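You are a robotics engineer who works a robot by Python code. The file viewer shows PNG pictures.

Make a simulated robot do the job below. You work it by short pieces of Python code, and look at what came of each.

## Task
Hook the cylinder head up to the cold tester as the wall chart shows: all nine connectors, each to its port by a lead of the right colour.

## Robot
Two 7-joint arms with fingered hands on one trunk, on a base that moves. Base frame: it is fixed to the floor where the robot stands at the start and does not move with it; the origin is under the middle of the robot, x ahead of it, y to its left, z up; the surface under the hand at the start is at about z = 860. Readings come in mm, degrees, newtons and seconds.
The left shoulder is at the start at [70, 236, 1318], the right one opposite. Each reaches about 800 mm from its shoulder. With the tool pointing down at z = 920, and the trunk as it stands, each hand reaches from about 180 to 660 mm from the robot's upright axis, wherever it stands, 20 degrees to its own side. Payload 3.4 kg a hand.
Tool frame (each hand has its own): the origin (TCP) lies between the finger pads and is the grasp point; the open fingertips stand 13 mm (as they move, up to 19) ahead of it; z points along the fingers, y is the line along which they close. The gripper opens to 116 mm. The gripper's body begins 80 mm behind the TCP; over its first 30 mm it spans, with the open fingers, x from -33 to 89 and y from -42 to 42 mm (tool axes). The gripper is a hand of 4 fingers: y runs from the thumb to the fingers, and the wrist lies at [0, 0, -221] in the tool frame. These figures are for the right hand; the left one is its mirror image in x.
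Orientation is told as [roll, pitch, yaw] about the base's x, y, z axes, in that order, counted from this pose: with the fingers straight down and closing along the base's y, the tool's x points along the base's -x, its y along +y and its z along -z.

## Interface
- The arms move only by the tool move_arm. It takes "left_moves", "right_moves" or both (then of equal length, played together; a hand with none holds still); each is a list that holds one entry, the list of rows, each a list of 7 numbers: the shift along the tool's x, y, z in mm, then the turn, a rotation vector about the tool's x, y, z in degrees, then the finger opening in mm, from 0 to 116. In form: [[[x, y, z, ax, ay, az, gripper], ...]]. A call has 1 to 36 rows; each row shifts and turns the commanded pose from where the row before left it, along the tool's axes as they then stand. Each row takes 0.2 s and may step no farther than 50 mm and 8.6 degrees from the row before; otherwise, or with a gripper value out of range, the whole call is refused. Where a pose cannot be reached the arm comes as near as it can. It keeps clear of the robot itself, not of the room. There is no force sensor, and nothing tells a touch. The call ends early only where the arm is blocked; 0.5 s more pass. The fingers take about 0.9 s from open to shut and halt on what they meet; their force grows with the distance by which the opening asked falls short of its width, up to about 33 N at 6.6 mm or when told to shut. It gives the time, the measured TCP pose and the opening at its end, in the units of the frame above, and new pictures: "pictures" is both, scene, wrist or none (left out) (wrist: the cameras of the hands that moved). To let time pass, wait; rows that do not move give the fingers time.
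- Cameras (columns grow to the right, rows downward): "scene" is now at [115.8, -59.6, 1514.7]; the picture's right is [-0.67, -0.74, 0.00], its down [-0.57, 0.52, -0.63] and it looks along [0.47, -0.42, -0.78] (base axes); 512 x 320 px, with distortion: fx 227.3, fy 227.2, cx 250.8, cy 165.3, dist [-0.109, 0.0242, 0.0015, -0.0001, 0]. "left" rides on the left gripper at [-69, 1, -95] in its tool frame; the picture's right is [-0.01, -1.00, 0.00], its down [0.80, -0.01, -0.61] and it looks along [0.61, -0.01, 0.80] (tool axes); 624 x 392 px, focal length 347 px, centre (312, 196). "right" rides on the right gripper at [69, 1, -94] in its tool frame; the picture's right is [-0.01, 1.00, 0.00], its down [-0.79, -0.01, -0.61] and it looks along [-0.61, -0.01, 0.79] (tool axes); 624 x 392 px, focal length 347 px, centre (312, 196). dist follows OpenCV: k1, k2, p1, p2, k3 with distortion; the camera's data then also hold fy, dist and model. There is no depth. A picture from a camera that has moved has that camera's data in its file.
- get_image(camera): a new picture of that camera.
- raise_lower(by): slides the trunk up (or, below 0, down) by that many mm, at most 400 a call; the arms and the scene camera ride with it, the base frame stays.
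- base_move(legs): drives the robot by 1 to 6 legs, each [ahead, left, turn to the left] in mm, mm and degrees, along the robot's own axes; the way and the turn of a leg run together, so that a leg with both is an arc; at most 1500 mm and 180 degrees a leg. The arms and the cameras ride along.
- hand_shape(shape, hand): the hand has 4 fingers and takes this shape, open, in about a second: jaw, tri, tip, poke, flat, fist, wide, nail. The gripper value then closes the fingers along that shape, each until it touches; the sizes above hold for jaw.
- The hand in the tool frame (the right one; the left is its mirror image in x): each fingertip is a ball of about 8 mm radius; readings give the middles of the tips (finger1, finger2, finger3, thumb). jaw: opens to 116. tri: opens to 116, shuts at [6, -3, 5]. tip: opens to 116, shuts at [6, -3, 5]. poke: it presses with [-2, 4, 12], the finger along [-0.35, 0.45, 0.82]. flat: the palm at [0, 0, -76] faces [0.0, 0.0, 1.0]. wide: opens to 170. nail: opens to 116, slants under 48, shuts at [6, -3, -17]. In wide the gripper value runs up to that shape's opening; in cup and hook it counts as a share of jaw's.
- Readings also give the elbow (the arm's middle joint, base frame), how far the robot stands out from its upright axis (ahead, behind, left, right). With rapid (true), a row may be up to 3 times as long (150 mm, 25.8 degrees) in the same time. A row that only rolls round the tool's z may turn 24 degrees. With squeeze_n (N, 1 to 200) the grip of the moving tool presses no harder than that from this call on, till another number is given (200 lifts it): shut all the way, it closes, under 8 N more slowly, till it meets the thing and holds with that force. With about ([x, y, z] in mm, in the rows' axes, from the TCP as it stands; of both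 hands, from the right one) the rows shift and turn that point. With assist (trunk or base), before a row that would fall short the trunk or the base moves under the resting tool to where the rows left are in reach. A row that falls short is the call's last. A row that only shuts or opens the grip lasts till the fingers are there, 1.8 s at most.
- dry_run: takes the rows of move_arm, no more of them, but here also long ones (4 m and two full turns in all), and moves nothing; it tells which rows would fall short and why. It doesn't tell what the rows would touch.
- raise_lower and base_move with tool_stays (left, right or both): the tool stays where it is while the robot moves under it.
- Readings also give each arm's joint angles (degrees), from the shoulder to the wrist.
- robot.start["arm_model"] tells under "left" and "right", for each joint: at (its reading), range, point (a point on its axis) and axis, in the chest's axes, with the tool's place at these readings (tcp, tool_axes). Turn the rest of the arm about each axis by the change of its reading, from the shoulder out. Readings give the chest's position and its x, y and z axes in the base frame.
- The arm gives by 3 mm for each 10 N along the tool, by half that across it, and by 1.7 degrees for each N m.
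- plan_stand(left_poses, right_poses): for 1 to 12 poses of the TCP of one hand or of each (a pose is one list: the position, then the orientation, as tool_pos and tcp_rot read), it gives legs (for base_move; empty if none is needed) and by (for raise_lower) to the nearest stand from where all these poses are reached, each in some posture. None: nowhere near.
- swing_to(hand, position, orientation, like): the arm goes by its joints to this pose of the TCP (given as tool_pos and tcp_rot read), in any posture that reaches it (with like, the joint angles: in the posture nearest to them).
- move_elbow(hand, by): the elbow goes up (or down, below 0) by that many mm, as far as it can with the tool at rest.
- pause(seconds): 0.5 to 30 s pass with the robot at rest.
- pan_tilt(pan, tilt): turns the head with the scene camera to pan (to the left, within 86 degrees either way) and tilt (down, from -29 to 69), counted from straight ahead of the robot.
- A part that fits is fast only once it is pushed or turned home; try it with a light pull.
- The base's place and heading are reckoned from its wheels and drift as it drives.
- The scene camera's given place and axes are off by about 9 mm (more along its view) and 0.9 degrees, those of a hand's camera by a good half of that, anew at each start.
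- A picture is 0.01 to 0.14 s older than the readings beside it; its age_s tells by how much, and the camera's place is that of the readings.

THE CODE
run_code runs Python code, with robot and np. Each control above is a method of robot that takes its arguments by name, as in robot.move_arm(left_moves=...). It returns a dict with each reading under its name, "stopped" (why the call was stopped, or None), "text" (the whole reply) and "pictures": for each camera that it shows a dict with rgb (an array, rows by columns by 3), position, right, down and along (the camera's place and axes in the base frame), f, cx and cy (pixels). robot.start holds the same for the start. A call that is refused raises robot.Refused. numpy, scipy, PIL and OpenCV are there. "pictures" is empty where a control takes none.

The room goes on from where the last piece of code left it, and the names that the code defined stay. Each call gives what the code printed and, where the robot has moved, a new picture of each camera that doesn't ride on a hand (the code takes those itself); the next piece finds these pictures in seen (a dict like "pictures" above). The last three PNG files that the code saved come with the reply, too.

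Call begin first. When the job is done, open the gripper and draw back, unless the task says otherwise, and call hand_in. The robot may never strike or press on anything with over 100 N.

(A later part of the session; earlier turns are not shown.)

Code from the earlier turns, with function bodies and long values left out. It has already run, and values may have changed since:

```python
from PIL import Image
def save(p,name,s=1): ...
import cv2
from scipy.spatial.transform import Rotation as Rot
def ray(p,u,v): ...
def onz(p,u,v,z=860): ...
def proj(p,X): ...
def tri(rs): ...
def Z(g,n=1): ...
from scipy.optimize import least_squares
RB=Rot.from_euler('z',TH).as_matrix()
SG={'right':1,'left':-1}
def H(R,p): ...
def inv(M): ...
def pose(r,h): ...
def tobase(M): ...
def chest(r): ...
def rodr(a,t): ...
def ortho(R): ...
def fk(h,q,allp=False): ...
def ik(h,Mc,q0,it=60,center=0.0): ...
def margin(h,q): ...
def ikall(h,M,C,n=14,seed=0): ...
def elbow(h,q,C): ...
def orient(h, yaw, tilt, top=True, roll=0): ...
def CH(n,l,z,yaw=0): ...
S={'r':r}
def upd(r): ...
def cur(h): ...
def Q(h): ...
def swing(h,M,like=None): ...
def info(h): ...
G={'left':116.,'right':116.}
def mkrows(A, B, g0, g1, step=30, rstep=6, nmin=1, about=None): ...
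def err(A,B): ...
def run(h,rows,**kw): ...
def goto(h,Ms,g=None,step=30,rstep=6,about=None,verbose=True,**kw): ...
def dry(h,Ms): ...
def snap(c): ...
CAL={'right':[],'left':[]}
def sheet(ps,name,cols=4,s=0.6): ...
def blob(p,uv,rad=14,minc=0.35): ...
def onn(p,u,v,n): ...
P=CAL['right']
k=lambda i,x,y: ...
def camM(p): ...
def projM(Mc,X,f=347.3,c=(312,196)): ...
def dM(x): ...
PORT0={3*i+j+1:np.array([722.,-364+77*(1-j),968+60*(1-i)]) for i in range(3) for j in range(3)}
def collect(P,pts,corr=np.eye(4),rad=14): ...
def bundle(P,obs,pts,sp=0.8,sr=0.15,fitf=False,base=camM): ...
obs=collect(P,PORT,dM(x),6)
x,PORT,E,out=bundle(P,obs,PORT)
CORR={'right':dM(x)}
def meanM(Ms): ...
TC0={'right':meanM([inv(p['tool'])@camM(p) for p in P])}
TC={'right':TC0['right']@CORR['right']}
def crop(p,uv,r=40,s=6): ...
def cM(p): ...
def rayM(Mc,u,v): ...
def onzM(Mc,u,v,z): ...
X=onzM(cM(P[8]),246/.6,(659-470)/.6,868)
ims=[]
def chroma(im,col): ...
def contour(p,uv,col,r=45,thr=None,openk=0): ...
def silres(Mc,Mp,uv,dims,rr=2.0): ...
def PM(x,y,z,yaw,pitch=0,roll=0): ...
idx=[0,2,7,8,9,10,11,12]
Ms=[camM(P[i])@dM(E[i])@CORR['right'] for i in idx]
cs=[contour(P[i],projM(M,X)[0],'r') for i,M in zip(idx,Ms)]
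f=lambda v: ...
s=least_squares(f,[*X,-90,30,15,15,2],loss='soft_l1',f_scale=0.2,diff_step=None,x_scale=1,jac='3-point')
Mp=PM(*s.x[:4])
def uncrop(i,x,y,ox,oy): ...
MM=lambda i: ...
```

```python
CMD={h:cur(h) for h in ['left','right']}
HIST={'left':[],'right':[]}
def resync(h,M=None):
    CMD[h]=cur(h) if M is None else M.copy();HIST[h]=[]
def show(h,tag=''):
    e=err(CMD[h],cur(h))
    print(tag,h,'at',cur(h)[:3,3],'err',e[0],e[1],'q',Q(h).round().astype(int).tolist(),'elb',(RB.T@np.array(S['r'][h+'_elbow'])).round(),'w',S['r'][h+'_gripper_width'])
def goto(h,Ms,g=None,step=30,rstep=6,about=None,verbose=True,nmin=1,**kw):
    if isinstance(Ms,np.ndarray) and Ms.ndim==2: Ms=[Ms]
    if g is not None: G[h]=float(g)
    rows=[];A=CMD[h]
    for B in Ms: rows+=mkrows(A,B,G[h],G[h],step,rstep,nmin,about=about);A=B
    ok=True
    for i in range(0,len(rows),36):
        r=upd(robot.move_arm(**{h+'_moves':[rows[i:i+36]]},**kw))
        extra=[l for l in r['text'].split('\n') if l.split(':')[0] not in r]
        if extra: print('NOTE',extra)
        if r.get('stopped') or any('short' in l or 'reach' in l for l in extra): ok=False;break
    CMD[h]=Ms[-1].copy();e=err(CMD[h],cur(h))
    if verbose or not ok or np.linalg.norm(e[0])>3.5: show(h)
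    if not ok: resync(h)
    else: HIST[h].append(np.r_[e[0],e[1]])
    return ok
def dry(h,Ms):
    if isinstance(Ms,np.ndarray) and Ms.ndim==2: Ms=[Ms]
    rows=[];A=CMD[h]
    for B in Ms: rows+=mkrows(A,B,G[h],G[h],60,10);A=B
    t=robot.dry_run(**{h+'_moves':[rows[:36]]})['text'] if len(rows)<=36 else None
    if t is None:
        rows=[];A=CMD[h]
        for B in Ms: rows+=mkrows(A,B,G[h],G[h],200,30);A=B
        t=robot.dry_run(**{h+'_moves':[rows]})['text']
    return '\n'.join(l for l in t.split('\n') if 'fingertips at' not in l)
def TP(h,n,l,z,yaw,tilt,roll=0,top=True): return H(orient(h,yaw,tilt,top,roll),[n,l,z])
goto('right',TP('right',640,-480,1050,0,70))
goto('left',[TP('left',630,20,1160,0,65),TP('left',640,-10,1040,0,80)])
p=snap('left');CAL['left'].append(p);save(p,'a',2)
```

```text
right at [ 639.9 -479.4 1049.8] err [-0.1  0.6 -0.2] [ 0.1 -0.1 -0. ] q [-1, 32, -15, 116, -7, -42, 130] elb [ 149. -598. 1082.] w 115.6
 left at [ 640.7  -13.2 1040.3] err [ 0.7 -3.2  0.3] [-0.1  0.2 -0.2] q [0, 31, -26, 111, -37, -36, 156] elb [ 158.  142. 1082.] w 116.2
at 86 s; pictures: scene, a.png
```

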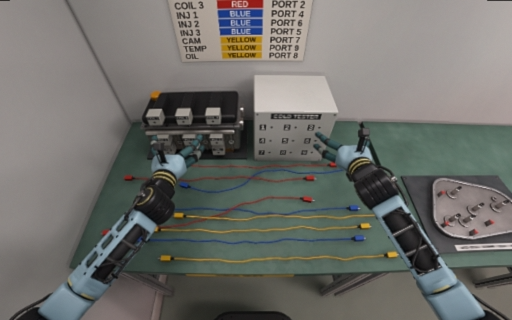

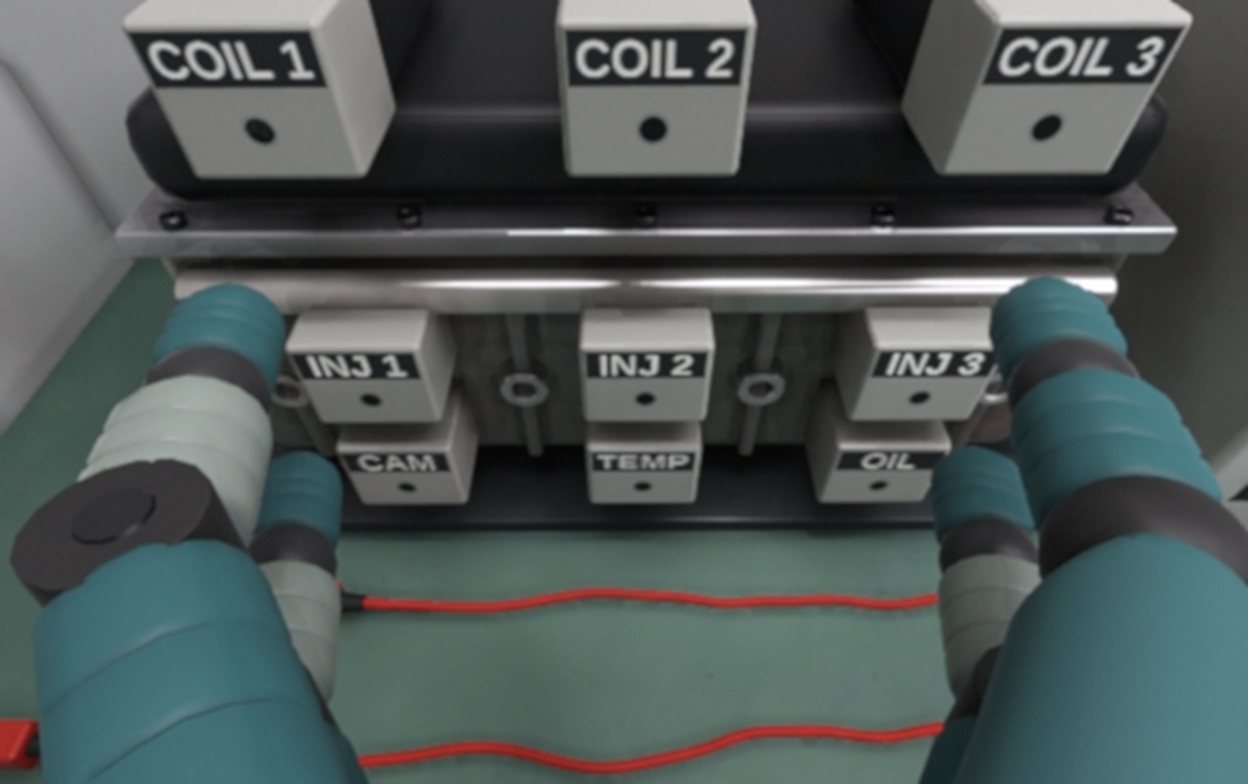

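```python
views=[(650,-10,1080,0,80,0),(660,-10,1000,0,72,0),(670,-10,955,0,68,0),(660,30,1020,20,80,0),(660,-60,1030,-20,80,0),(650,-10,1050,0,80,25),(650,-10,1050,0,80,-25),
       (665,60,990,10,72,0),(665,-90,990,0,72,0),(665,-90,1070,0,72,0),(660,-120,1040,-30,75,0),(665,60,1070,15,72,0)]
for v in views:
    ok=goto('left',TP('left',*v))
    if not ok or (RB.T@np.array(S['r']['left_elbow']))[1]>215: break
    upd(robot.pause(seconds=0.5))
    CAL['left'].append(snap('left'))
sheet(CAL['left'],'a')
```

```text
left at [ 649.9  -12.4 1080.8] err [-0.1 -2.4  0.8] [-0.1  0.3 -0.2] q [3, 32, -24, 115, -27, -40, 147] elb [ 171.  146. 1080.] w 116.2
 left at [ 659.1  -12.2 1000.7] err [-0.9 -2.2  0.7] [-0.1 -0.   0. ] q [4, 28, -27, 104, -26, -37, 147] elb [ 175.  127. 1075.] w 116.2
 left at [668.6 -13.2 954.9] err [-1.4 -3.2 -0.1] [-0. -0.  0.] q [8, 26, -29, 95, -24, -34, 147] elb [ 188.  122. 1072.] w 116.2
 left at [ 660.5   29.  1021.3] err [ 0.5 -1.   1.3] [-0.1 -0.   0.2] q [0, 8, -16, 100, -58, -41, 156] elb [ 165.   40. 1049.] w 116.2
 left at [ 660.1  -60.9 1029.8] err [ 0.1 -0.9 -0.2] [ 0.1 -0.   0.1] q [8, 36, -31, 102, -17, -16, 143] elb [ 188.  160. 1095.] w 116.2
 left at [ 648.   -12.3 1049.9] err [-2.  -2.3 -0.1] [0.  0.4 0.1] q [4, 30, -30, 110, -40, -43, 134] elb [ 173.  136. 1078.] w 116.2
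 left at [ 650.4  -11.6 1051.8] err [ 0.4 -1.6  1.8] [-0.1 -0.  -0.3] q [-4, 17, -12, 110, -16, -24, 148] elb [ 136.   89. 1054.] w 116.2
 left at [664.2  59.2 990.9] err [-0.8 -0.8  0.9] [ 0.2 -0.1  0.1] q [0, 19, -13, 100, -28, -34, 139] elb [ 160.   94. 1060.] w 116.2
 left at [664.4 -92.3 989.5] err [-0.6 -2.3 -0.5] [0.2 0.3 0.3] q [4, 7, -24, 97, -36, -36, 137] elb [ 175.   35. 1049.] w 116.2
 left at [ 663.9  -92.1 1070.1] err [-1.1 -2.1  0.1] [0.2 0.3 0.2] q [8, 10, -25, 109, -25, -49, 127] elb [ 193.   44. 1053.] w 116.2
 left at [ 659.8 -121.7 1040.6] err [-0.2 -1.7  0.6] [ 0.1 -0.2  0.3] q [18, 36, -39, 102, 13, -20, 116] elb [ 222.  160. 1101.] w 116.2
 left at [ 664.    57.4 1071. ] err [-1.  -2.6  1. ] [0.2 0.1 0.2] q [4, 16, -11, 111, -24, -50, 130] elb [ 178.   83. 1057.] w 116.2
at 111 s; pictures: scene, a.png
```

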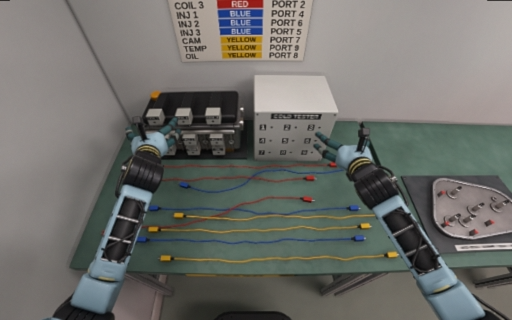

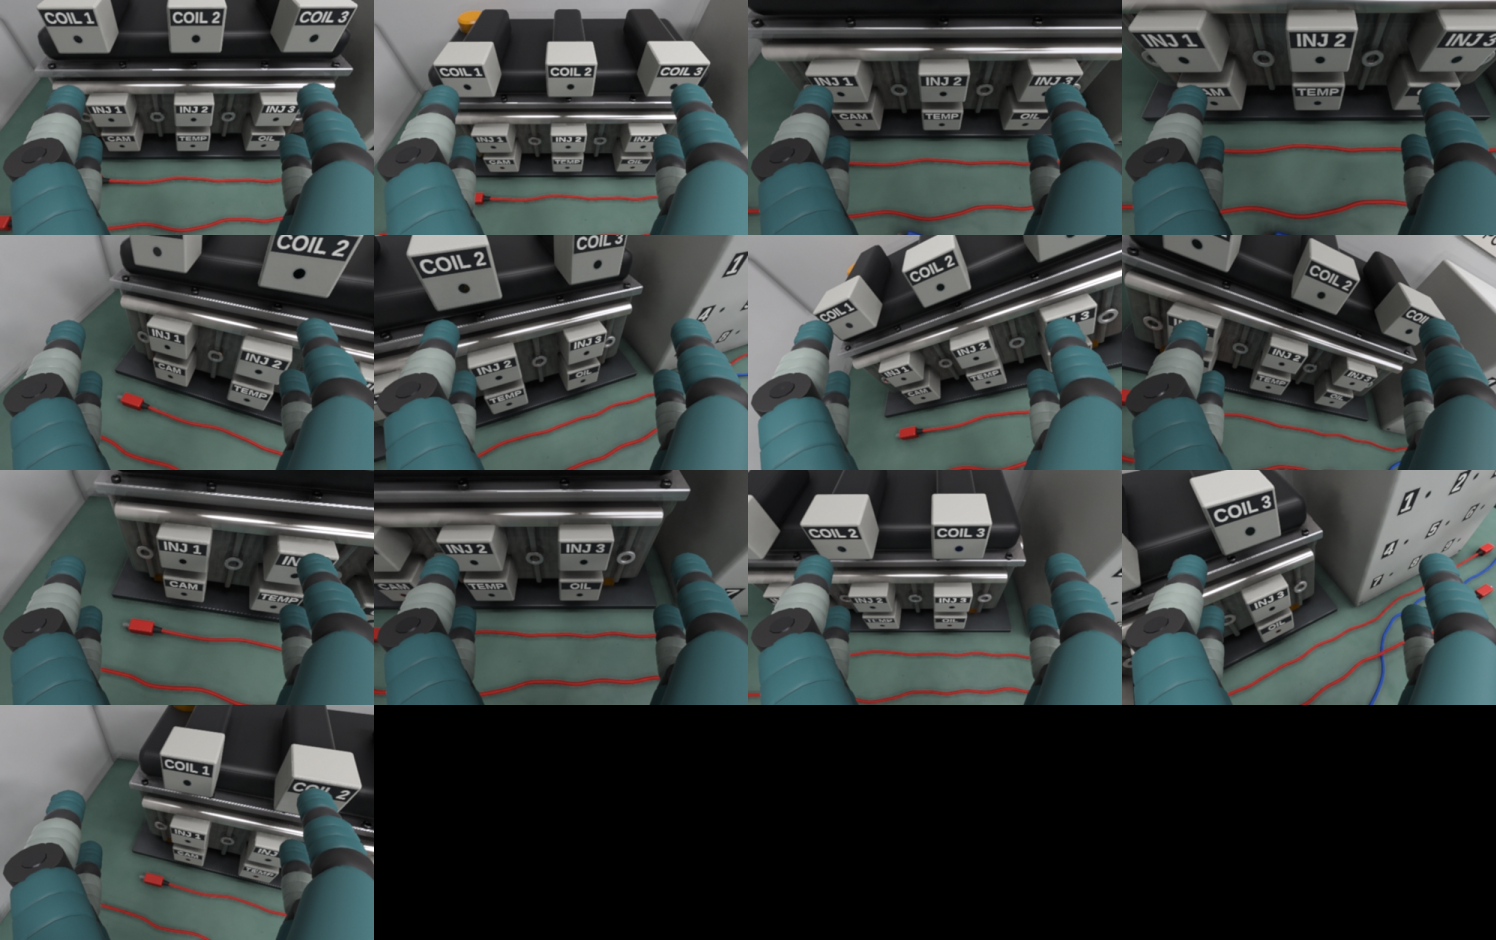

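```python
PL=CAL['left']
k=lambda i,x,y:ray(PL[i],(x-374*(i%4))/.6,(y-235*(i//4))/.6)
c2=tri([k(0,196,39),k(1,571,86),k(4,299,273),k(5,464,288),k(10,841,548)]);print(c2)
i2=tri([k(0,194,119),k(2,943,93),k(3,1320,58),k(9,474,562),k(5,499,380)]);print(i2)
t2=tri([k(0,193,146),k(2,941,124),k(3,1317,103),k(9,487,594),k(5,508,407)]);print(t2)
c1=tri([k(0,78,39),k(4,157,252),k(12,186,782)]);print(c1)
def blob(p,uv,rad=14):
    g=p['rgb'].astype(float).mean(2);h,w=g.shape
    u,v=int(round(uv[0])),int(round(uv[1]));R=rad+14
    if not(0<=u<w and 0<=v<h): return None
    u0,v0,u1,v1=max(0,u-R),max(0,v-R),min(w,u+R+1),min(h,v+R+1)
    W=g[v0:v1,u0:u1];bg=np.percentile(W,75)
    n,lab,st,cen=cv2.connectedComponentsWithStats((W<bg*0.66).astype(np.uint8))
    best=None
    for i in range(1,n):
        x,y,bw,bh,a=st[i]
        if x<=1 or y<=1 or x+bw>=W.shape[1]-1 or y+bh>=W.shape[0]-1 or a<8 or max(bw,bh)>28: continue
        d=np.hypot(cen[i][0]+u0-uv[0],cen[i][1]+v0-uv[1])
        if d>rad: continue
        m=cv2.dilate((lab==i).astype(np.uint8),np.ones((3,3),np.uint8))>0
        ring=(cv2.dilate(m.astype(np.uint8),np.ones((3,3),np.uint8))>0)&~m
        b=np.percentile(W[ring],70)
        if W[ring].min()<0.68*b: continue
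        dk=np.percentile(W[lab==i],20)
        wt=np.clip((b-W)/(b-dk),0,1);wt=np.clip((wt-0.25)/0.5,0,1)*m
        yy,xx=np.mgrid[:W.shape[0],:W.shape[1]]
        c=np.array([(wt*xx).sum(),(wt*yy).sum()])/wt.sum()
        if best is None or d<best[0]: best=(d,c+[u0,v0],wt.sum())
    return None if best is None else (best[1],best[2])
dl=c1[0][1]-c2[0][1]
CON0={}
for names,c in [(('C1','C2','C3'),c2),(('I1','I2','I3'),i2),(('CAM','TEMP','OIL'),t2)]:
    for j,nm in enumerate(names): CON0[nm]=c[0]+[0,dl*(1-j),0]
obs=collect(PL,CON0,rad=9);print(len(obs))
xl,CON,EL,out=bundle(PL,obs,CON0)
allp=dict(CON);allp.update(PORT)
obs=collect(PL,CON,dM(xl),4);print(len(obs))
xl,CON,EL,out=bundle(PL,obs,CON)
for kk in CON: print(kk,CON[kk])
CORR['left']=dM(xl)
TC0['left']=meanM([inv(p['tool'])@camM(p) for p in PL]);TC['left']=TC0['left']@CORR['left'];print(TC['left'].round(3).tolist())
for i in (5,11):
  for kk in PORT:
    uv=projM(camM(PL[i])@dM(EL[i])@CORR['left'],PORT[kk])[0];b=blob(PL[i],uv,10)
    if b is not None: print(i,kk,uv,b[0]+.5-uv)
```

```text
(array([ 710.8,  -18.9, 1049.6]), [2.2344443629363004, 2.413157084233577, 1.1568974196505404, 1.7315069286727844, 0.2691131804650496])
(array([712.4, -18.6, 953.7]), [1.1742069798864314, 1.1012910170590813, 0.5061014322111815, 0.8985339354829122, 1.5308446670346765])
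(array([706.8, -18.4, 911. ]), [1.1732490938088231, 1.424441001331633, 1.3064436402070028, 0.4920275925761495, 1.3975466858319852])
(array([ 714.9,   72.1, 1045.9]), [2.266612838279936, 1.733214229468247, 0.5594422456625318])
67
corr [-2.12, -10.45, -3.26, -0.49, -0.34, 0.82, 0.0] sd [1.11, 1.52, 1.27, 0.19, 0.22, 0.21, 5.0] px rms 0.03 0.08 E rms [0.54, 0.72, 0.29, 0.04, 0.04, 0.03]
72
corr [-2.3, -10.72, -3.44, -0.5, -0.29, 0.78, -0.0] sd [1.06, 1.5, 1.26, 0.18, 0.21, 0.21, 5.0] px rms 0.05 0.14 E rms [0.59, 0.65, 0.31, 0.04, 0.05, 0.04]
C1 [ 718.3   74.6 1056. ]
C2 [ 718.3  -16.2 1055.7]
C3 [ 717.7 -107.2 1055.9]
CAM [717.9  74.5 911.5]
I1 [718.1  74.6 962.2]
I2 [718.  -16.2 961.8]
I3 [ 717.3 -107.1  962.1]
OIL [ 717.2 -107.1  911.2]
TEMP [717.8 -16.3 910.8]
[[0.005, 0.79, 0.613, -78.999], [-1.0, 0.007, -0.0, 3.585], [-0.004, -0.613, 0.79, -90.288], [0.0, 0.0, 0.0, 1.0]]
5 4 [582.2 123.6] [-2.   1.2]
5 8 [607.8 161.4] [-1.7  0.6]
11 1 [512.7  38.1] [-2.3  2.7]
11 2 [592.4   8.5] [-2.4  2.1]
11 4 [474.7 118.1] [-1.1  1.7]
11 5 [544.  87.] [-1.4  1.4]
11 6 [603.   60.4] [-1.8  1. ]
11 7 [449.1 172.6] [-0.4  1.2]
at 111 s; pictures: none, as the robot has not moved
```

```python
def draw(p,items,s=2):
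    im=cv2.resize(p['rgb'],None,fx=s,fy=s,interpolation=cv2.INTER_CUBIC)
    for it in items:
        if it[0]=='c': cv2.circle(im,tuple(int(round(v*s*16)) for v in it[1]),int(it[2]*s*16),it[3] if len(it)>3 else (255,0,255),1,cv2.LINE_AA,4)
        if it[0]=='l': cv2.line(im,tuple(int(round(v*s*16)) for v in it[1]),tuple(int(round(v*s*16)) for v in it[2]),it[3] if len(it)>3 else (255,0,255),1,cv2.LINE_AA,4)
    return im
def sphere_outline(Mc,X,rad,col=(255,0,255)):
    d=X-Mc[:3,3];d=d/np.linalg.norm(d);a=np.cross(d,[0.3,0.5,0.8]);a/=np.linalg.norm(a);b=np.cross(d,a)
    t=np.linspace(0,2*np.pi,25);uv=projM(Mc,X+rad*(np.outer(np.cos(t),a)+np.outer(np.sin(t),b)))
    return [('l',uv[i],uv[i+1],col) for i in range(24)]
goto('right',TP('right',660,-400,960,0,80,-80))
goto('left',[TP('left',630,-20,1100,0,70),TP('left',540,-230,1110,-65,65)])
ims=[]
for h in ['left','right']:
    p=snap(h);its=[]
    for t in S['r'][h+'_fingertips']: its+=sphere_outline(TC[h],np.array(t),8)
    if h=='left':
        Mc=inv(cur('right'))@cM(p)
        for xx in [-60,-50,-40,-33,0,33]: its.append(('l',projM(Mc,[xx,0,13])[0],projM(Mc,[xx,0,-280])[0],(255,255,0)))
        for zz in [0,-80,-100,-120,-140,-160,-180,-221]: its.append(('l',projM(Mc,[-60,0,zz])[0],projM(Mc,[40,0,zz])[0],(0,255,255)))
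    Image.fromarray(draw(p,its)).save(h+'.png')
```

```text
right at [ 661.  -399.4  960.6] err [1.  0.6 0.6] [ 0.2 -0.3 -0.3] q [11, 17, -42, 80, -79, -47, 116] elb [ 200. -523. 1061.] w 115.6
 left at [ 541.2 -233.  1110. ] err [ 1.2 -3.   0. ] [-0.2  0.2 -0.1] q [29, 40, -43, 118, 67, -44, 73] elb [ 262.  170. 1134.] w 116.2
at 118 s; pictures: scene, left.png, right.png
```

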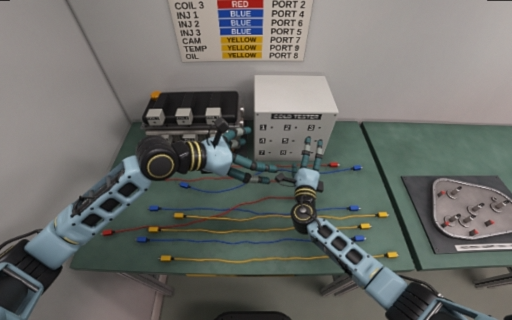

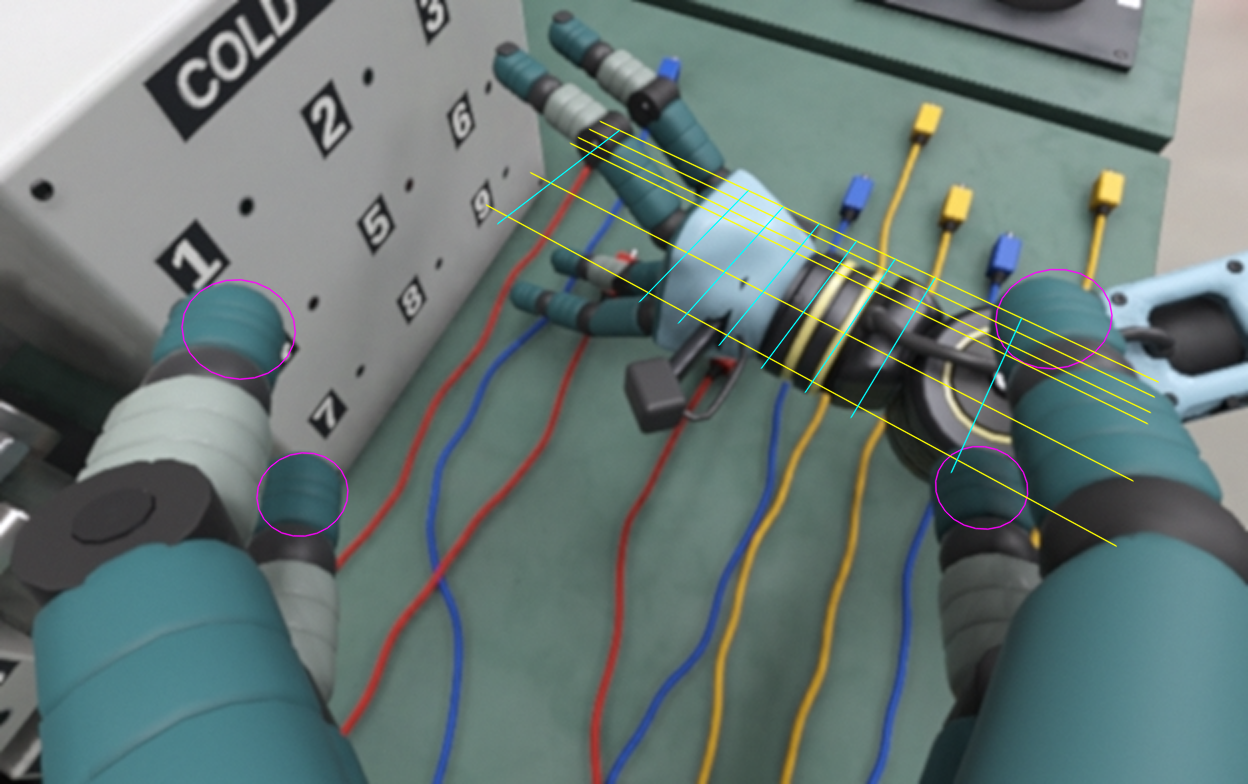

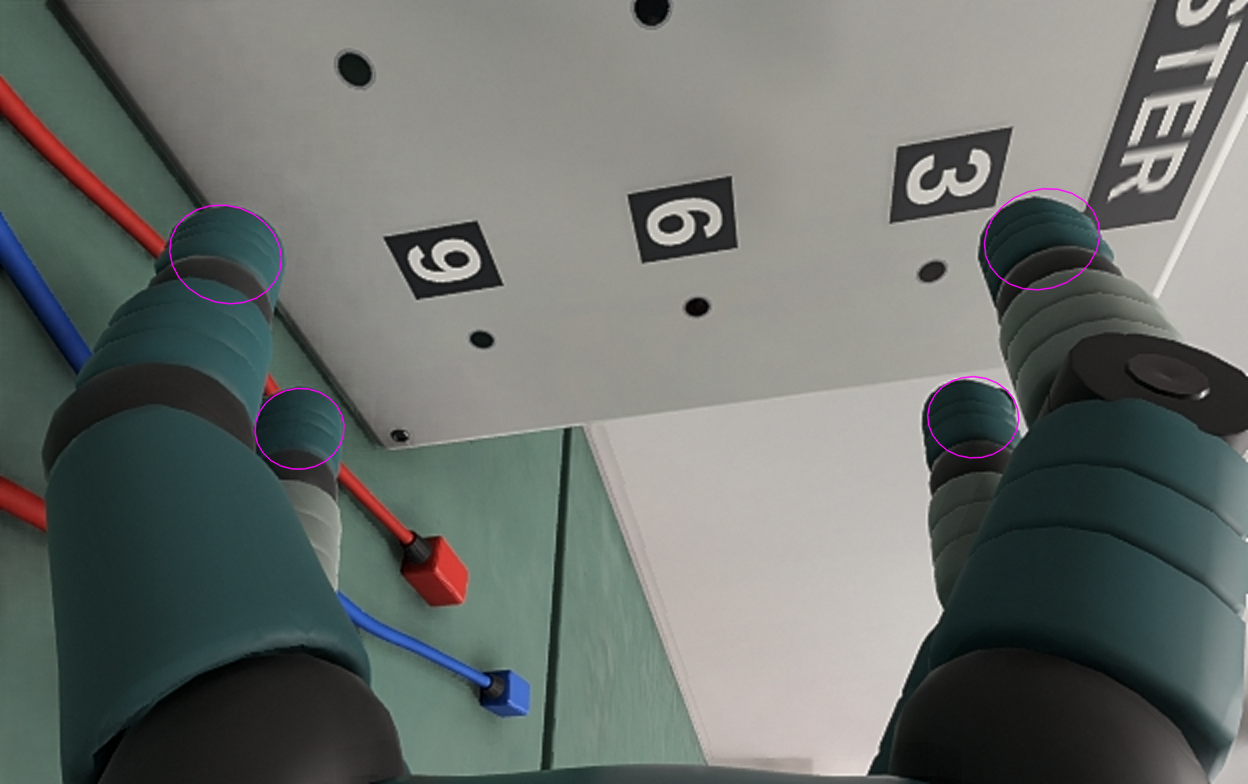

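```python
goto('right',[TP('right',650,-420,990,0,75,-40),TP('right',650,-420,990,0,75,0),TP('right',650,-420,990,0,75,42)],g=30)
p=snap('left');its=[]
Mc=inv(cur('right'))@cM(p);print(Mc[:3,3])
for xx in [-60,-50,-40]: its.append(('l',projM(Mc,[xx,0,13])[0],projM(Mc,[xx,0,-280])[0],(255,255,0)))
for zz in [0,-80,-100,-120,-140,-160,-180,-221]: its.append(('l',projM(Mc,[-70,0,zz])[0],projM(Mc,[-30,0,zz])[0],(0,255,255)))
for t in S['r']['right_fingertips']: its+=sphere_outline(Mc,np.array(t),8)
Image.fromarray(draw(p,its,3)[:900,500:]).save('a.png')
```

```text
right at [ 648.8 -419.8  990.9] err [-1.2  0.2  0.9] [-0.   0.3 -0.3] q [-4, 15, -12, 100, -4, -14, 151] elb [ 137. -525. 1051.] w 29.6
[ -18.4 -324.8 -127.3]
at 123 s; pictures: scene, a.png
```

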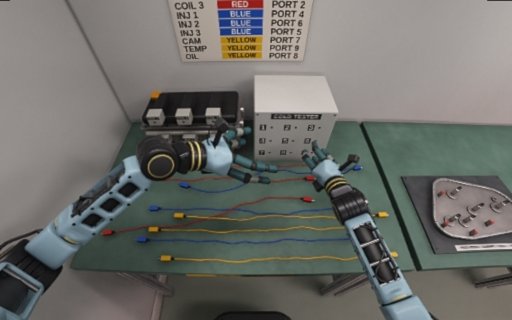

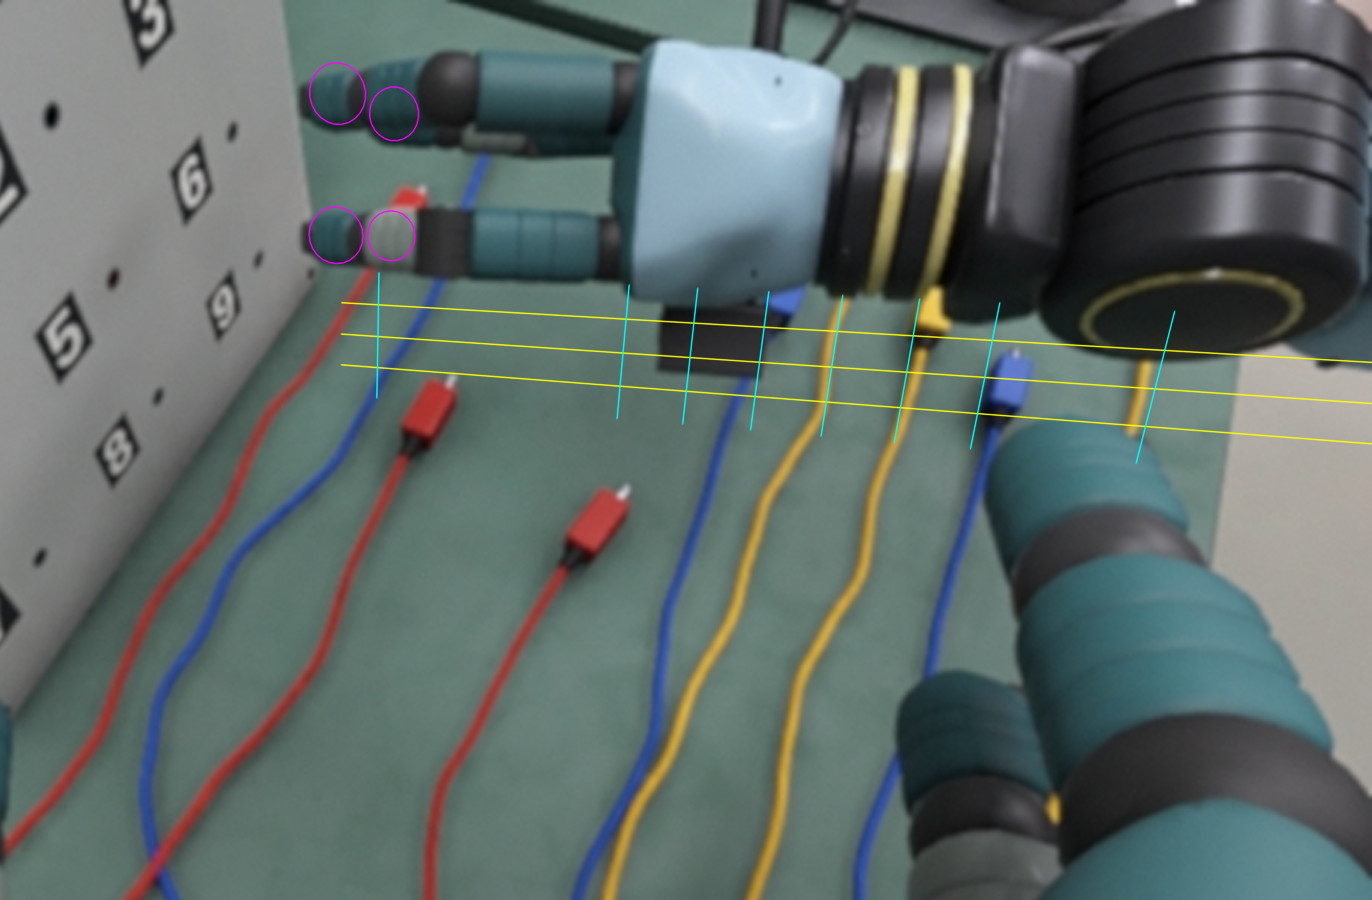

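```python
goto('right',TP('right',640,-450,1000,0,70,0))
goto('left',[TP('left',600,-100,1130,-30,65),TP('left',620,-20,1130,0,60)])
C=chest(S['r'])
for nm,M in dict(y1=TP('right',490,-640,885,-90,70),y3=TP('right',370,-630,885,-90,70),y2=TP('right',460,-570,885,-90,70),p7=TP('right',690,-287,930,0,70)).items():
    for q in ikall('right',M,C,24): print(nm,q.round(),round(margin('right',q)),elbow('right',q,C).round())
print(dry('right',[TP('right',560,-560,1000,-45,70),TP('right',490,-620,960,-90,70),TP('right',490,-640,885,-90,70)]))
```

```text
right at [ 638.4 -450.   999.7] err [-1.6  0.  -0.3] [ 0.2  0.3 -0.1] q [-3, 22, -17, 108, -17, -36, 130] elb [ 144. -559. 1060.] w 29.6
 left at [ 620.5  -23.1 1130.7] err [ 0.5 -3.1  0.7] [ 0.1 -0.   0.1] q [16, 34, -24, 128, 5, -75, 129] elb [ 223.  153. 1100.] w 116.2
y1 [  67.   26. -129.   69. -132.  101.   68.] 14 [ 356. -561. 1202.]
y1 [  9. -10.   9.  69.  97.  81.  11.] 13 [ 201. -415. 1057.]
y1 [  51.   33.  -99.   69.   23. -109. -124.] 6 [ 315. -583. 1160.]
y1 [  39.   32.  -79.   69.    5. -111. -133.] 4 [ 286. -582. 1131.]
y3 [-17.  -8.   0.  95. 102.  85.  11.] 15 [  79. -420. 1051.]
y3 [  68.   34. -136.   95. -130.  108.   89.] 7 [ 341. -595. 1210.]
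y2 [  3. -13.  -2.  73.  97.  91.  14.] 10 [ 172. -395. 1055.]
y2 [  68.   18. -132.   73. -123.  106.   77.] 9 [ 368. -525. 1202.]
p7 [ 17.   1. -36.  71. 128.  36. -19.] 24 [ 230. -449. 1063.]
p7 [  60.   16. -108.   71.  -17.  -60. -154.] 18 [ 359. -508. 1176.]
p7 [ 10. -11. -19.  71. -59. -26. 147.] 12 [ 204. -400. 1061.]
right hand would fall short: row 10, 11, 12 (row 10: joint 7 at its end (1 is at the shoulder); short by 23.0 mm and 11.0 degrees; another posture of the arm reaches the last pose; with assist the robot looks for a place from which the rows are in reach)
at 129 s; pictures: scene
```

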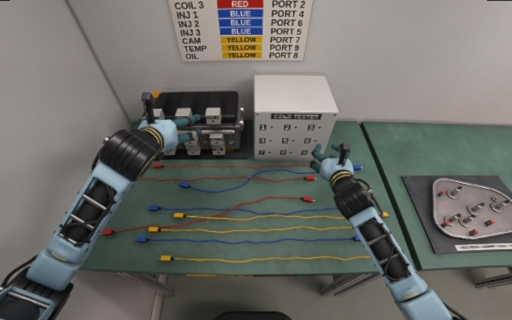

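```python
def track(h,Ms,q0,C,step=30,rstep=8):
    q=np.array(q0,float);out=[];worst=99
    A=C@fk(h,q)
    for B in Ms:
        Pm=A
        for row in mkrows(A,B,0,0,step,rstep):
            Pm=Pm@H(Rot.from_rotvec(np.radians(row[3:6])).as_matrix(),row[:3])
            q,ok=ik(h,inv(C)@Pm,q,22,1.0)
            worst=min(worst,margin(h,q) if ok else -1)
        out.append((q.round().astype(int).tolist(),round(worst),elbow(h,q,C).round().astype(int).tolist()));A=B
    return out
for l,z in [(-287,930),(-362,930),(-437,930),(-287,1050),(-437,1050)]:
    print(l,z,track('right',[TP('right',490,-620,980,-90,70),TP('right',620,l,980,0,70),TP('right',690,l,z,0,70)],[9,-10,9,69,97,81,11],C)[1:])
for q in ikall('right',TP('right',560,-620,1150,-50,60),C,24): print(q.round(),round(margin('right',q)),elbow('right',q,C).round())
```

```text
-287 930 [([5, 8, -40, 98, 135, 48, -30], 12, [176, -480, 1049]), ([17, 2, -37, 71, 128, 36, -19], 12, [231, -450, 1064])]
-362 930 [([4, 22, -36, 105, 144, 45, -28], 12, [168, -545, 1061]), ([16, 15, -38, 79, 138, 34, -19], 12, [224, -513, 1067])]
-437 930 [([4, 38, -36, 108, 150, 42, -19], 12, [168, -615, 1096]), ([19, 31, -45, 82, 144, 32, -8], 12, [228, -581, 1094])]
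-287 1050 [([5, 8, -40, 98, 135, 48, -30], 12, [176, -480, 1049]), ([19, 4, -36, 94, 148, 52, -42], 12, [239, -462, 1067])]
-437 1050 [([4, 38, -36, 108, 150, 42, -19], 12, [168, -615, 1096]), ([25, 41, -44, 104, 162, 47, -25], -1, [240, -623, 1128])]
[ 12.  -3.   4. 126. -42. -86. 117.] 18 [ 212. -446. 1057.]
[ 12.  -6.   5. 126. 137.  85. -64.] 17 [ 212. -435. 1058.]
[ -39.  138.   18.  126.   48.  -78. -136.] 9 [ 280. -636. 1465.]
[  82.   70.  -93.  126. -156.  100.   14.] 8 [ 245. -707. 1301.]
[  86.   70.  -97.  126.   25. -100. -165.] 7 [ 246. -707. 1307.]
at 129 s; pictures: none, as the robot has not moved
```

```python
M1=TP('right',620,-580,1130,0,90)
for q in ikall('right',M1,C,24): print(q.round(),round(margin('right',q)),elbow('right',q,C).round())
M2=TP('right',620,-600,1100,-25,85)
for q in ikall('right',M2,C,24): print(q.round(),round(margin('right',q)),elbow('right',q,C).round())
goto('right',M2)
def swing(h,M,like=None):
    p,o=tobase(M)
    kw=dict(hand=h,position=p,orientation=o)
    if like is not None: kw['like']=[float(v) for v in like]
    r=upd(robot.swing_to(**kw));resync(h,M);show(h,'swing');return r
q=Q('right');ql=q.copy();ql[4]+=180;ql[5]*=-1;ql[6]-=180;print(ql)
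swing('right',M2,ql)
```

```text
[ 10.  79. -41. 117. 128.  42.  34.] 27 [ 161. -724. 1255.]
[  27.   82.  -61.  117.  -52.  -45. -143.] 27 [ 170. -726. 1269.]
[-11.  15.  15. 117.  38. -20.  71.] 27 [ 106. -535. 1056.]
[ -10.   13.   16.  117. -140.   21. -113.] 24 [ 108. -528. 1053.]
[103. -21. 142. 117.   8. -93. -48.] 2 [ 389. -378. 1357.]
[ -6.  31.  -8. 116. 138.  48. -21.] 26 [ 131. -597. 1081.]
[ -5.  -4.  11. 116. -31. -28. 117.] 19 [ 131. -446. 1044.]
[  49.   69.  -82.  116.  -28.  -75. -160.] 12 [ 223. -705. 1241.]
 right at [ 619.7 -600.4 1100.3] err [-0.3 -0.4  0.3] [ 0.3  0.1 -0.1] q [-8, 13, 1, 116, -40, -38, 141] elb [ 120. -524. 1050.] w 29.7
[ -7.7  13.    1.4 116.4 139.8  37.5 -39.2]
swing right at [ 619.  -600.3 1100.1] err [-1.  -0.3  0.1] [ 0.2  0.1 -0.2] q [-8, 15, 0, 116, 140, 39, -37] elb [ 121. -533. 1054.] w 29.7
at 134 s; pictures: scene
```

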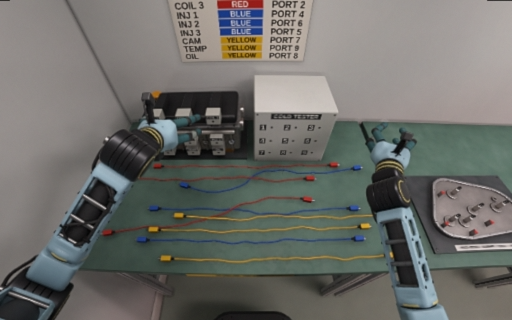

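```python
def GP(h): return np.array([-19.*SG[h],0,5.])     # middle between the lower fingertips
def GT(h,n,l,z,yaw,tilt=70,roll=0):
    R=orient(h,yaw,tilt,True,roll);return H(R,np.array([n,l,z])-R@GP(h))
path=[TP('right',540,-630,1020,-60,70),GT('right',493,-635,930,-90)]
print(dry('right',path+[GT('right',493,-635,869,-90)]))
goto('right',path,g=60)
p=snap('right');save(p,'a',2)
```

```text
every row is in reach
 right at [ 493.3 -635.8  949.1] err [ 0.3  1.  -0.5] [ 0.2  0.1 -0.1] q [7, -10, 5, 84, 100, 87, -1] elb [ 192. -417. 1056.] w 60.0
at 138 s; pictures: scene, a.png
```

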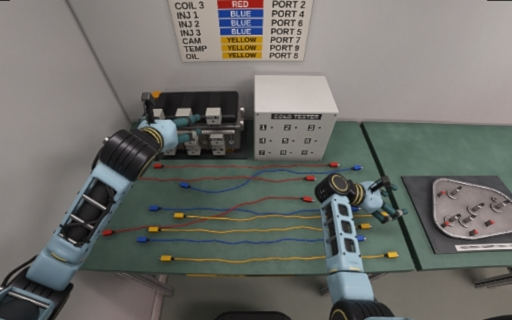

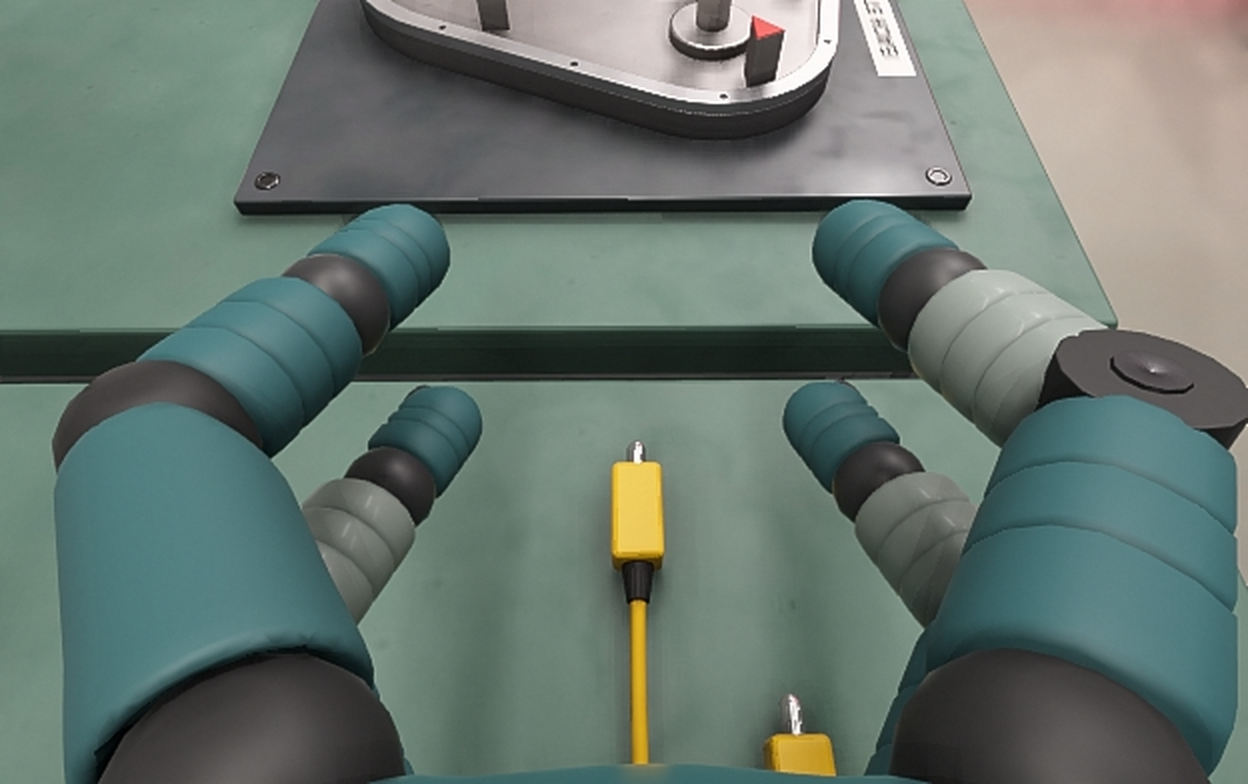

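```python
DIMS=(27.8,13.8,13.8);ZP=866.4
def contour(p,uv,col,r=50,thr=None,openk=15):
    s=4;im=crop(p,uv,r,s);c=chroma(im,col)
    if thr is None: thr={'r':0.15,'b':0.13,'y':0.17}[col]
    m=(c>thr).astype(np.uint8)
    if openk: m=cv2.morphologyEx(m,cv2.MORPH_OPEN,cv2.getStructuringElement(cv2.MORPH_ELLIPSE,(openk,openk)))
    n,lab,st,cen=cv2.connectedComponentsWithStats(m)
    if n<2: return None
    dt=cv2.distanceTransform(m,cv2.DIST_L2,3);yy,xx=np.mgrid[:m.shape[0],:m.shape[1]]
    i=lab.ravel()[np.argmax((dt-0.12*np.hypot(xx-r*s,yy-r*s)-1e3*(m==0)).ravel())]
    mm=(lab==i).astype(np.uint8)
    cs=max(cv2.findContours(mm,cv2.RETR_EXTERNAL,cv2.CHAIN_APPROX_NONE)[0],key=len)[:,0,:][::4]
    outside=(cv2.dilate(mm,np.ones((13,13),np.uint8))==0).astype(np.float32)
    ob=cv2.blur(im.astype(np.float32)*outside[...,None],(21,21))/(cv2.blur(outside,(21,21))+1e-6)[...,None]
    o=ob[cs[:,1],cs[:,0]];g=o.mean(1)
    teal=(o[:,0]<0.72*o[:,2])
    keep=(g>52)&~teal&(cs.min(1)>2)&(cs.max(1)<2*r*s-3)
    off=np.array([int(round(uv[0]))-r,int(round(uv[1]))-r])
    S['cen']=(np.array(cen[i])+.5)/s+off
    return (cs[keep]+0.5)/s+off
def plug_items(Mc,Mp,col=(255,0,255)):
    a,b,c=np.array(DIMS)/2-0.6;its=[]
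    V=np.array([[x,y,z,1] for x in(-a,a) for y in(-b,b) for z in(-c,c)])@Mp.T;uv=projM(Mc,V[:,:3])
    for i in range(8):
        for j in range(i):
            if bin(i^j).count('1')==1: its.append(('l',uv[i],uv[j],col))
    its+=sphere_outline(Mc,(Mp@[21,0,0,1])[:3],2.7,(0,255,255))
    e=projM(Mc,(np.array([[-24,0,0,1],[-14,0,0,1]])@Mp.T)[:,:3]);its.append(('l',e[0],e[1],(0,255,255)))
    return its
def zoomdraw(p,its,uv,r=70,s=5):
    rx,ry=(r,r) if np.isscalar(r) else r
    u,v=int(round(uv[0])),int(round(uv[1]));off=np.array([u-rx,v-ry])
    its2=[(it[0],np.array(it[1])-off,(np.array(it[2])-off) if it[0]=='l' else it[2])+tuple(it[3:]) for it in its]
    return draw({'rgb':crop(p,uv,(rx,ry),1)},its2,s)
def estT(h,p):
    # tool pose: blend of the reading and the camera's reading
    return meanM([p['tool'],camM(p)@inv(TC0[h])])
def find_plug(h,p,X0,yaw0,col,T=None,r=55,zs=0.7):
    T=CMD[h] if T is None else T;Mc=T@TC[h]
    uv=projM(Mc,[X0[0],X0[1],ZP])[0];c=contour(p,uv,col,r)
    uv=S['cen'];c=contour(p,uv,col,r);X=onzM(Mc,*S['cen'],ZP)
    f=lambda v:np.r_[silres(Mc,PM(*v),c,DIMS)/0.15/3,(v[2]-ZP)/zs]
    s=min([least_squares(f,[*X,yaw0+d],loss='cauchy',f_scale=0.7,jac='3-point') for d in(-25,0,25)],key=lambda s:s.cost)
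    rs=silres(Mc,PM(*s.x),c,DIMS);v=s.x.copy();v[3]=yaw0+(v[3]-yaw0+90)%180-90
    print('plug',v.round(2).tolist(),'med res',np.median(np.abs(rs)).round(2),'n',len(c),'outl',int((np.abs(rs)>0.6).sum()))
    return v,zoomdraw(p,plug_items(Mc,PM(*v))+[('c',q,0.2,(0,0,0)) for q in c],uv)
v,im=find_plug('right',p,[493,-645],-90,'y',zs=5);Image.fromarray(im).save('a.png')
v,im=find_plug('right',p,[493,-645],-90,'y')
```

```text
plug [491.59, -640.23, 869.84, -90.2] med res 0.1 n 130 outl 5
plug [491.59, -640.32, 869.66, -90.21] med res 0.11 n 130 outl 4
at 138 s; pictures: a.png
```

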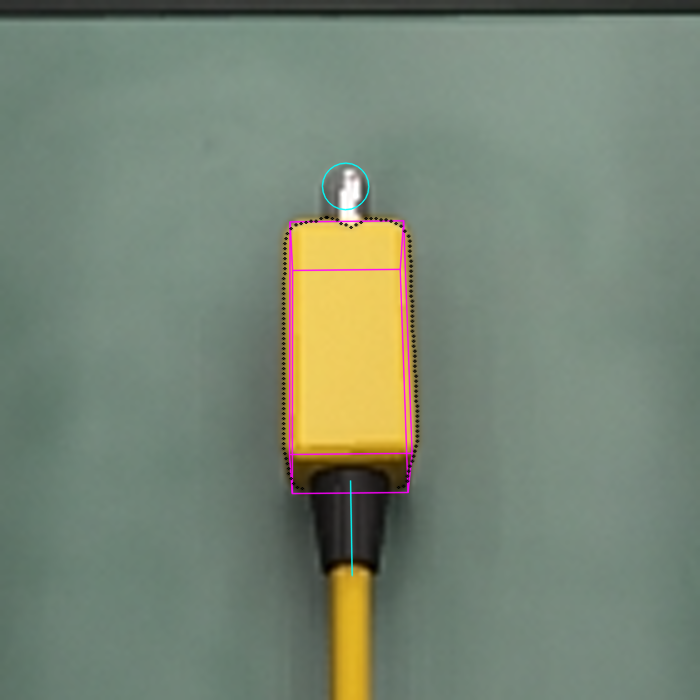

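```python
from scipy.ndimage import map_coordinates,gaussian_filter
def chr2(im,col):
    im=im.astype(np.float32);R_,G_,B_=im[...,0],im[...,1],im[...,2]
    return {'r':R_-G_,'b':B_-R_,'y':R_-B_}[col]
def refine(p,c,col):
    A=chr2(p['rgb'],col);B=gaussian_filter(A,1.2);gy,gx=np.gradient(B)
    xy=c-0.5;g=np.c_[map_coordinates(gx,[xy[:,1],xy[:,0]],order=1),map_coordinates(gy,[xy[:,1],xy[:,0]],order=1)]
    nrm=-g/(np.linalg.norm(g,axis=1)[:,None]+1e-6);w=2.2 if p['cam']=='right' else 2.8
    t=np.linspace(-w,w,23);out=c.copy()
    for it in range(2):
        pts=(out-0.5)[:,None,:]+nrm[:,None,:]*t[None,:,None]
        pr=map_coordinates(A,[pts[...,1],pts[...,0]],order=1,mode='nearest')
        a,b=pr[:,:3].mean(1),pr[:,-3:].mean(1)
        fr=np.clip((pr-b[:,None])/np.maximum(a-b,5)[:,None],0,1)
        out=out+nrm*((fr.mean(1)-0.5)*2*w*23/22)[:,None]
    return out[(a-b)>18]
def getc(p,uv,col,r=55):
    c=contour(p,uv,col,r);c=contour(p,S['cen'],col,r);return refine(p,c,col)
def find_plug(h,p,X0,yaw0,col,T=None,r=55,z=None):
    T=CMD[h] if T is None else T;Mc=T@TC[h];z=ZP if z is None else z
    c=getc(p,projM(Mc,[X0[0],X0[1],z])[0],col,r);uv=S['cen'];X=onzM(Mc,*uv,z)
    f=lambda v:np.r_[(silres(Mc,PM(v[0],v[1],z,v[2]),c,DIMS)-v[3])/0.3,v[3]/0.2]
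    s=min([least_squares(f,[X[0],X[1],yaw0+d,0],loss='cauchy',f_scale=1,jac='3-point') for d in(-25,0,25)],key=lambda s:s.cost)
    v=np.array([s.x[0],s.x[1],z,yaw0+(s.x[2]-yaw0+90)%180-90]);rs=silres(Mc,PM(*v),c,DIMS)-s.x[3]
    print('plug',v.round(2).tolist(),'swell',s.x[3].round(2),'med res',np.median(np.abs(rs)).round(2),'n',len(c),'outl',int((np.abs(rs)>0.6).sum()))
    return v,zoomdraw(p,plug_items(Mc,PM(*v))+[('c',q,0.2,(0,0,0)) for q in c],uv)
v,im=find_plug('right',p,[493,-645],-90,'y');p['cmd']=CMD['right'].copy()
ps=[p]
for dn,dl,z in [(25,0,905),(-25,0,905),(0,20,895),(0,9,893)]:
    goto('right',GT('right',v[0]+dn,v[1]+dl,z,-90),g=80 if dn else 60)
    p=snap('right');p['cmd']=CMD['right'].copy();ps.append(p);find_plug('right',p,v,-90,'y')
cs=[getc(p,projM(p['cmd']@TC['right'],v[:3])[0],'y') for p in ps]
f=lambda w:np.concatenate([silres(p['cmd']@TC['right'],PM(*w[:4]),c,DIMS)-w[4] for p,c in zip(ps,cs)])
s=least_squares(f,[*v,0],loss='soft_l1',f_scale=0.2,jac='3-point');print(s.x.round(2).tolist(),np.median(np.abs(f(s.x))))
print(np.mean(HIST['right'],0).round(2).tolist())
save(p,'a',2)
```

```text
plug [491.53, -641.9, 866.4, -90.21] swell 0.05 med res 0.05 n 130 outl 1
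 right at [ 515.8 -643.5  924.7] err [-0.7  0.2  0.1] [ 0.1  0.1 -0.1] q [13, -9, 6, 72, 100, 85, 5] elb [ 219. -421. 1062.] w 79.8
plug [491.15, -641.11, 866.4, -90.3] swell -0.24 med res 0.05 n 147 outl 3
 right at [ 468.6 -645.5  925.8] err [ 2.  -1.8  1.2] [0.2 0.1 0. ] q [2, -9, 5, 85, 101, 85, 2] elb [ 168. -418. 1051.] w 79.9
plug [489.83, -639.33, 866.4, -90.38] swell -0.13 med res 0.05 n 148 outl 0
 right at [ 492.5 -624.6  915.1] err [ 0.9 -0.9  0.5] [ 0.1  0.1 -0.1] q [7, -10, 4, 77, 99, 86, 6] elb [ 193. -413. 1057.] w 45.2
plug [491.27, -639.29, 866.4, -90.32] swell -0.06 med res 0.06 n 149 outl 5
 right at [ 492.1 -636.   912.3] err [ 0.6 -1.3 -0.3] [ 0.1  0.1 -0.1] q [7, -9, 5, 76, 100, 85, 6] elb [ 193. -417. 1053.] w 59.5
plug [491.39, -639.77, 866.4, -90.24] swell -0.04 med res 0.05 n 150 outl 0
[491.12, -642.55, 861.57, -90.69, 0.22] 0.36887096432833066
[0.63, -0.58, 0.24, 0.14, 0.09, -0.06]
at 142 s; pictures: scene, a.png
```

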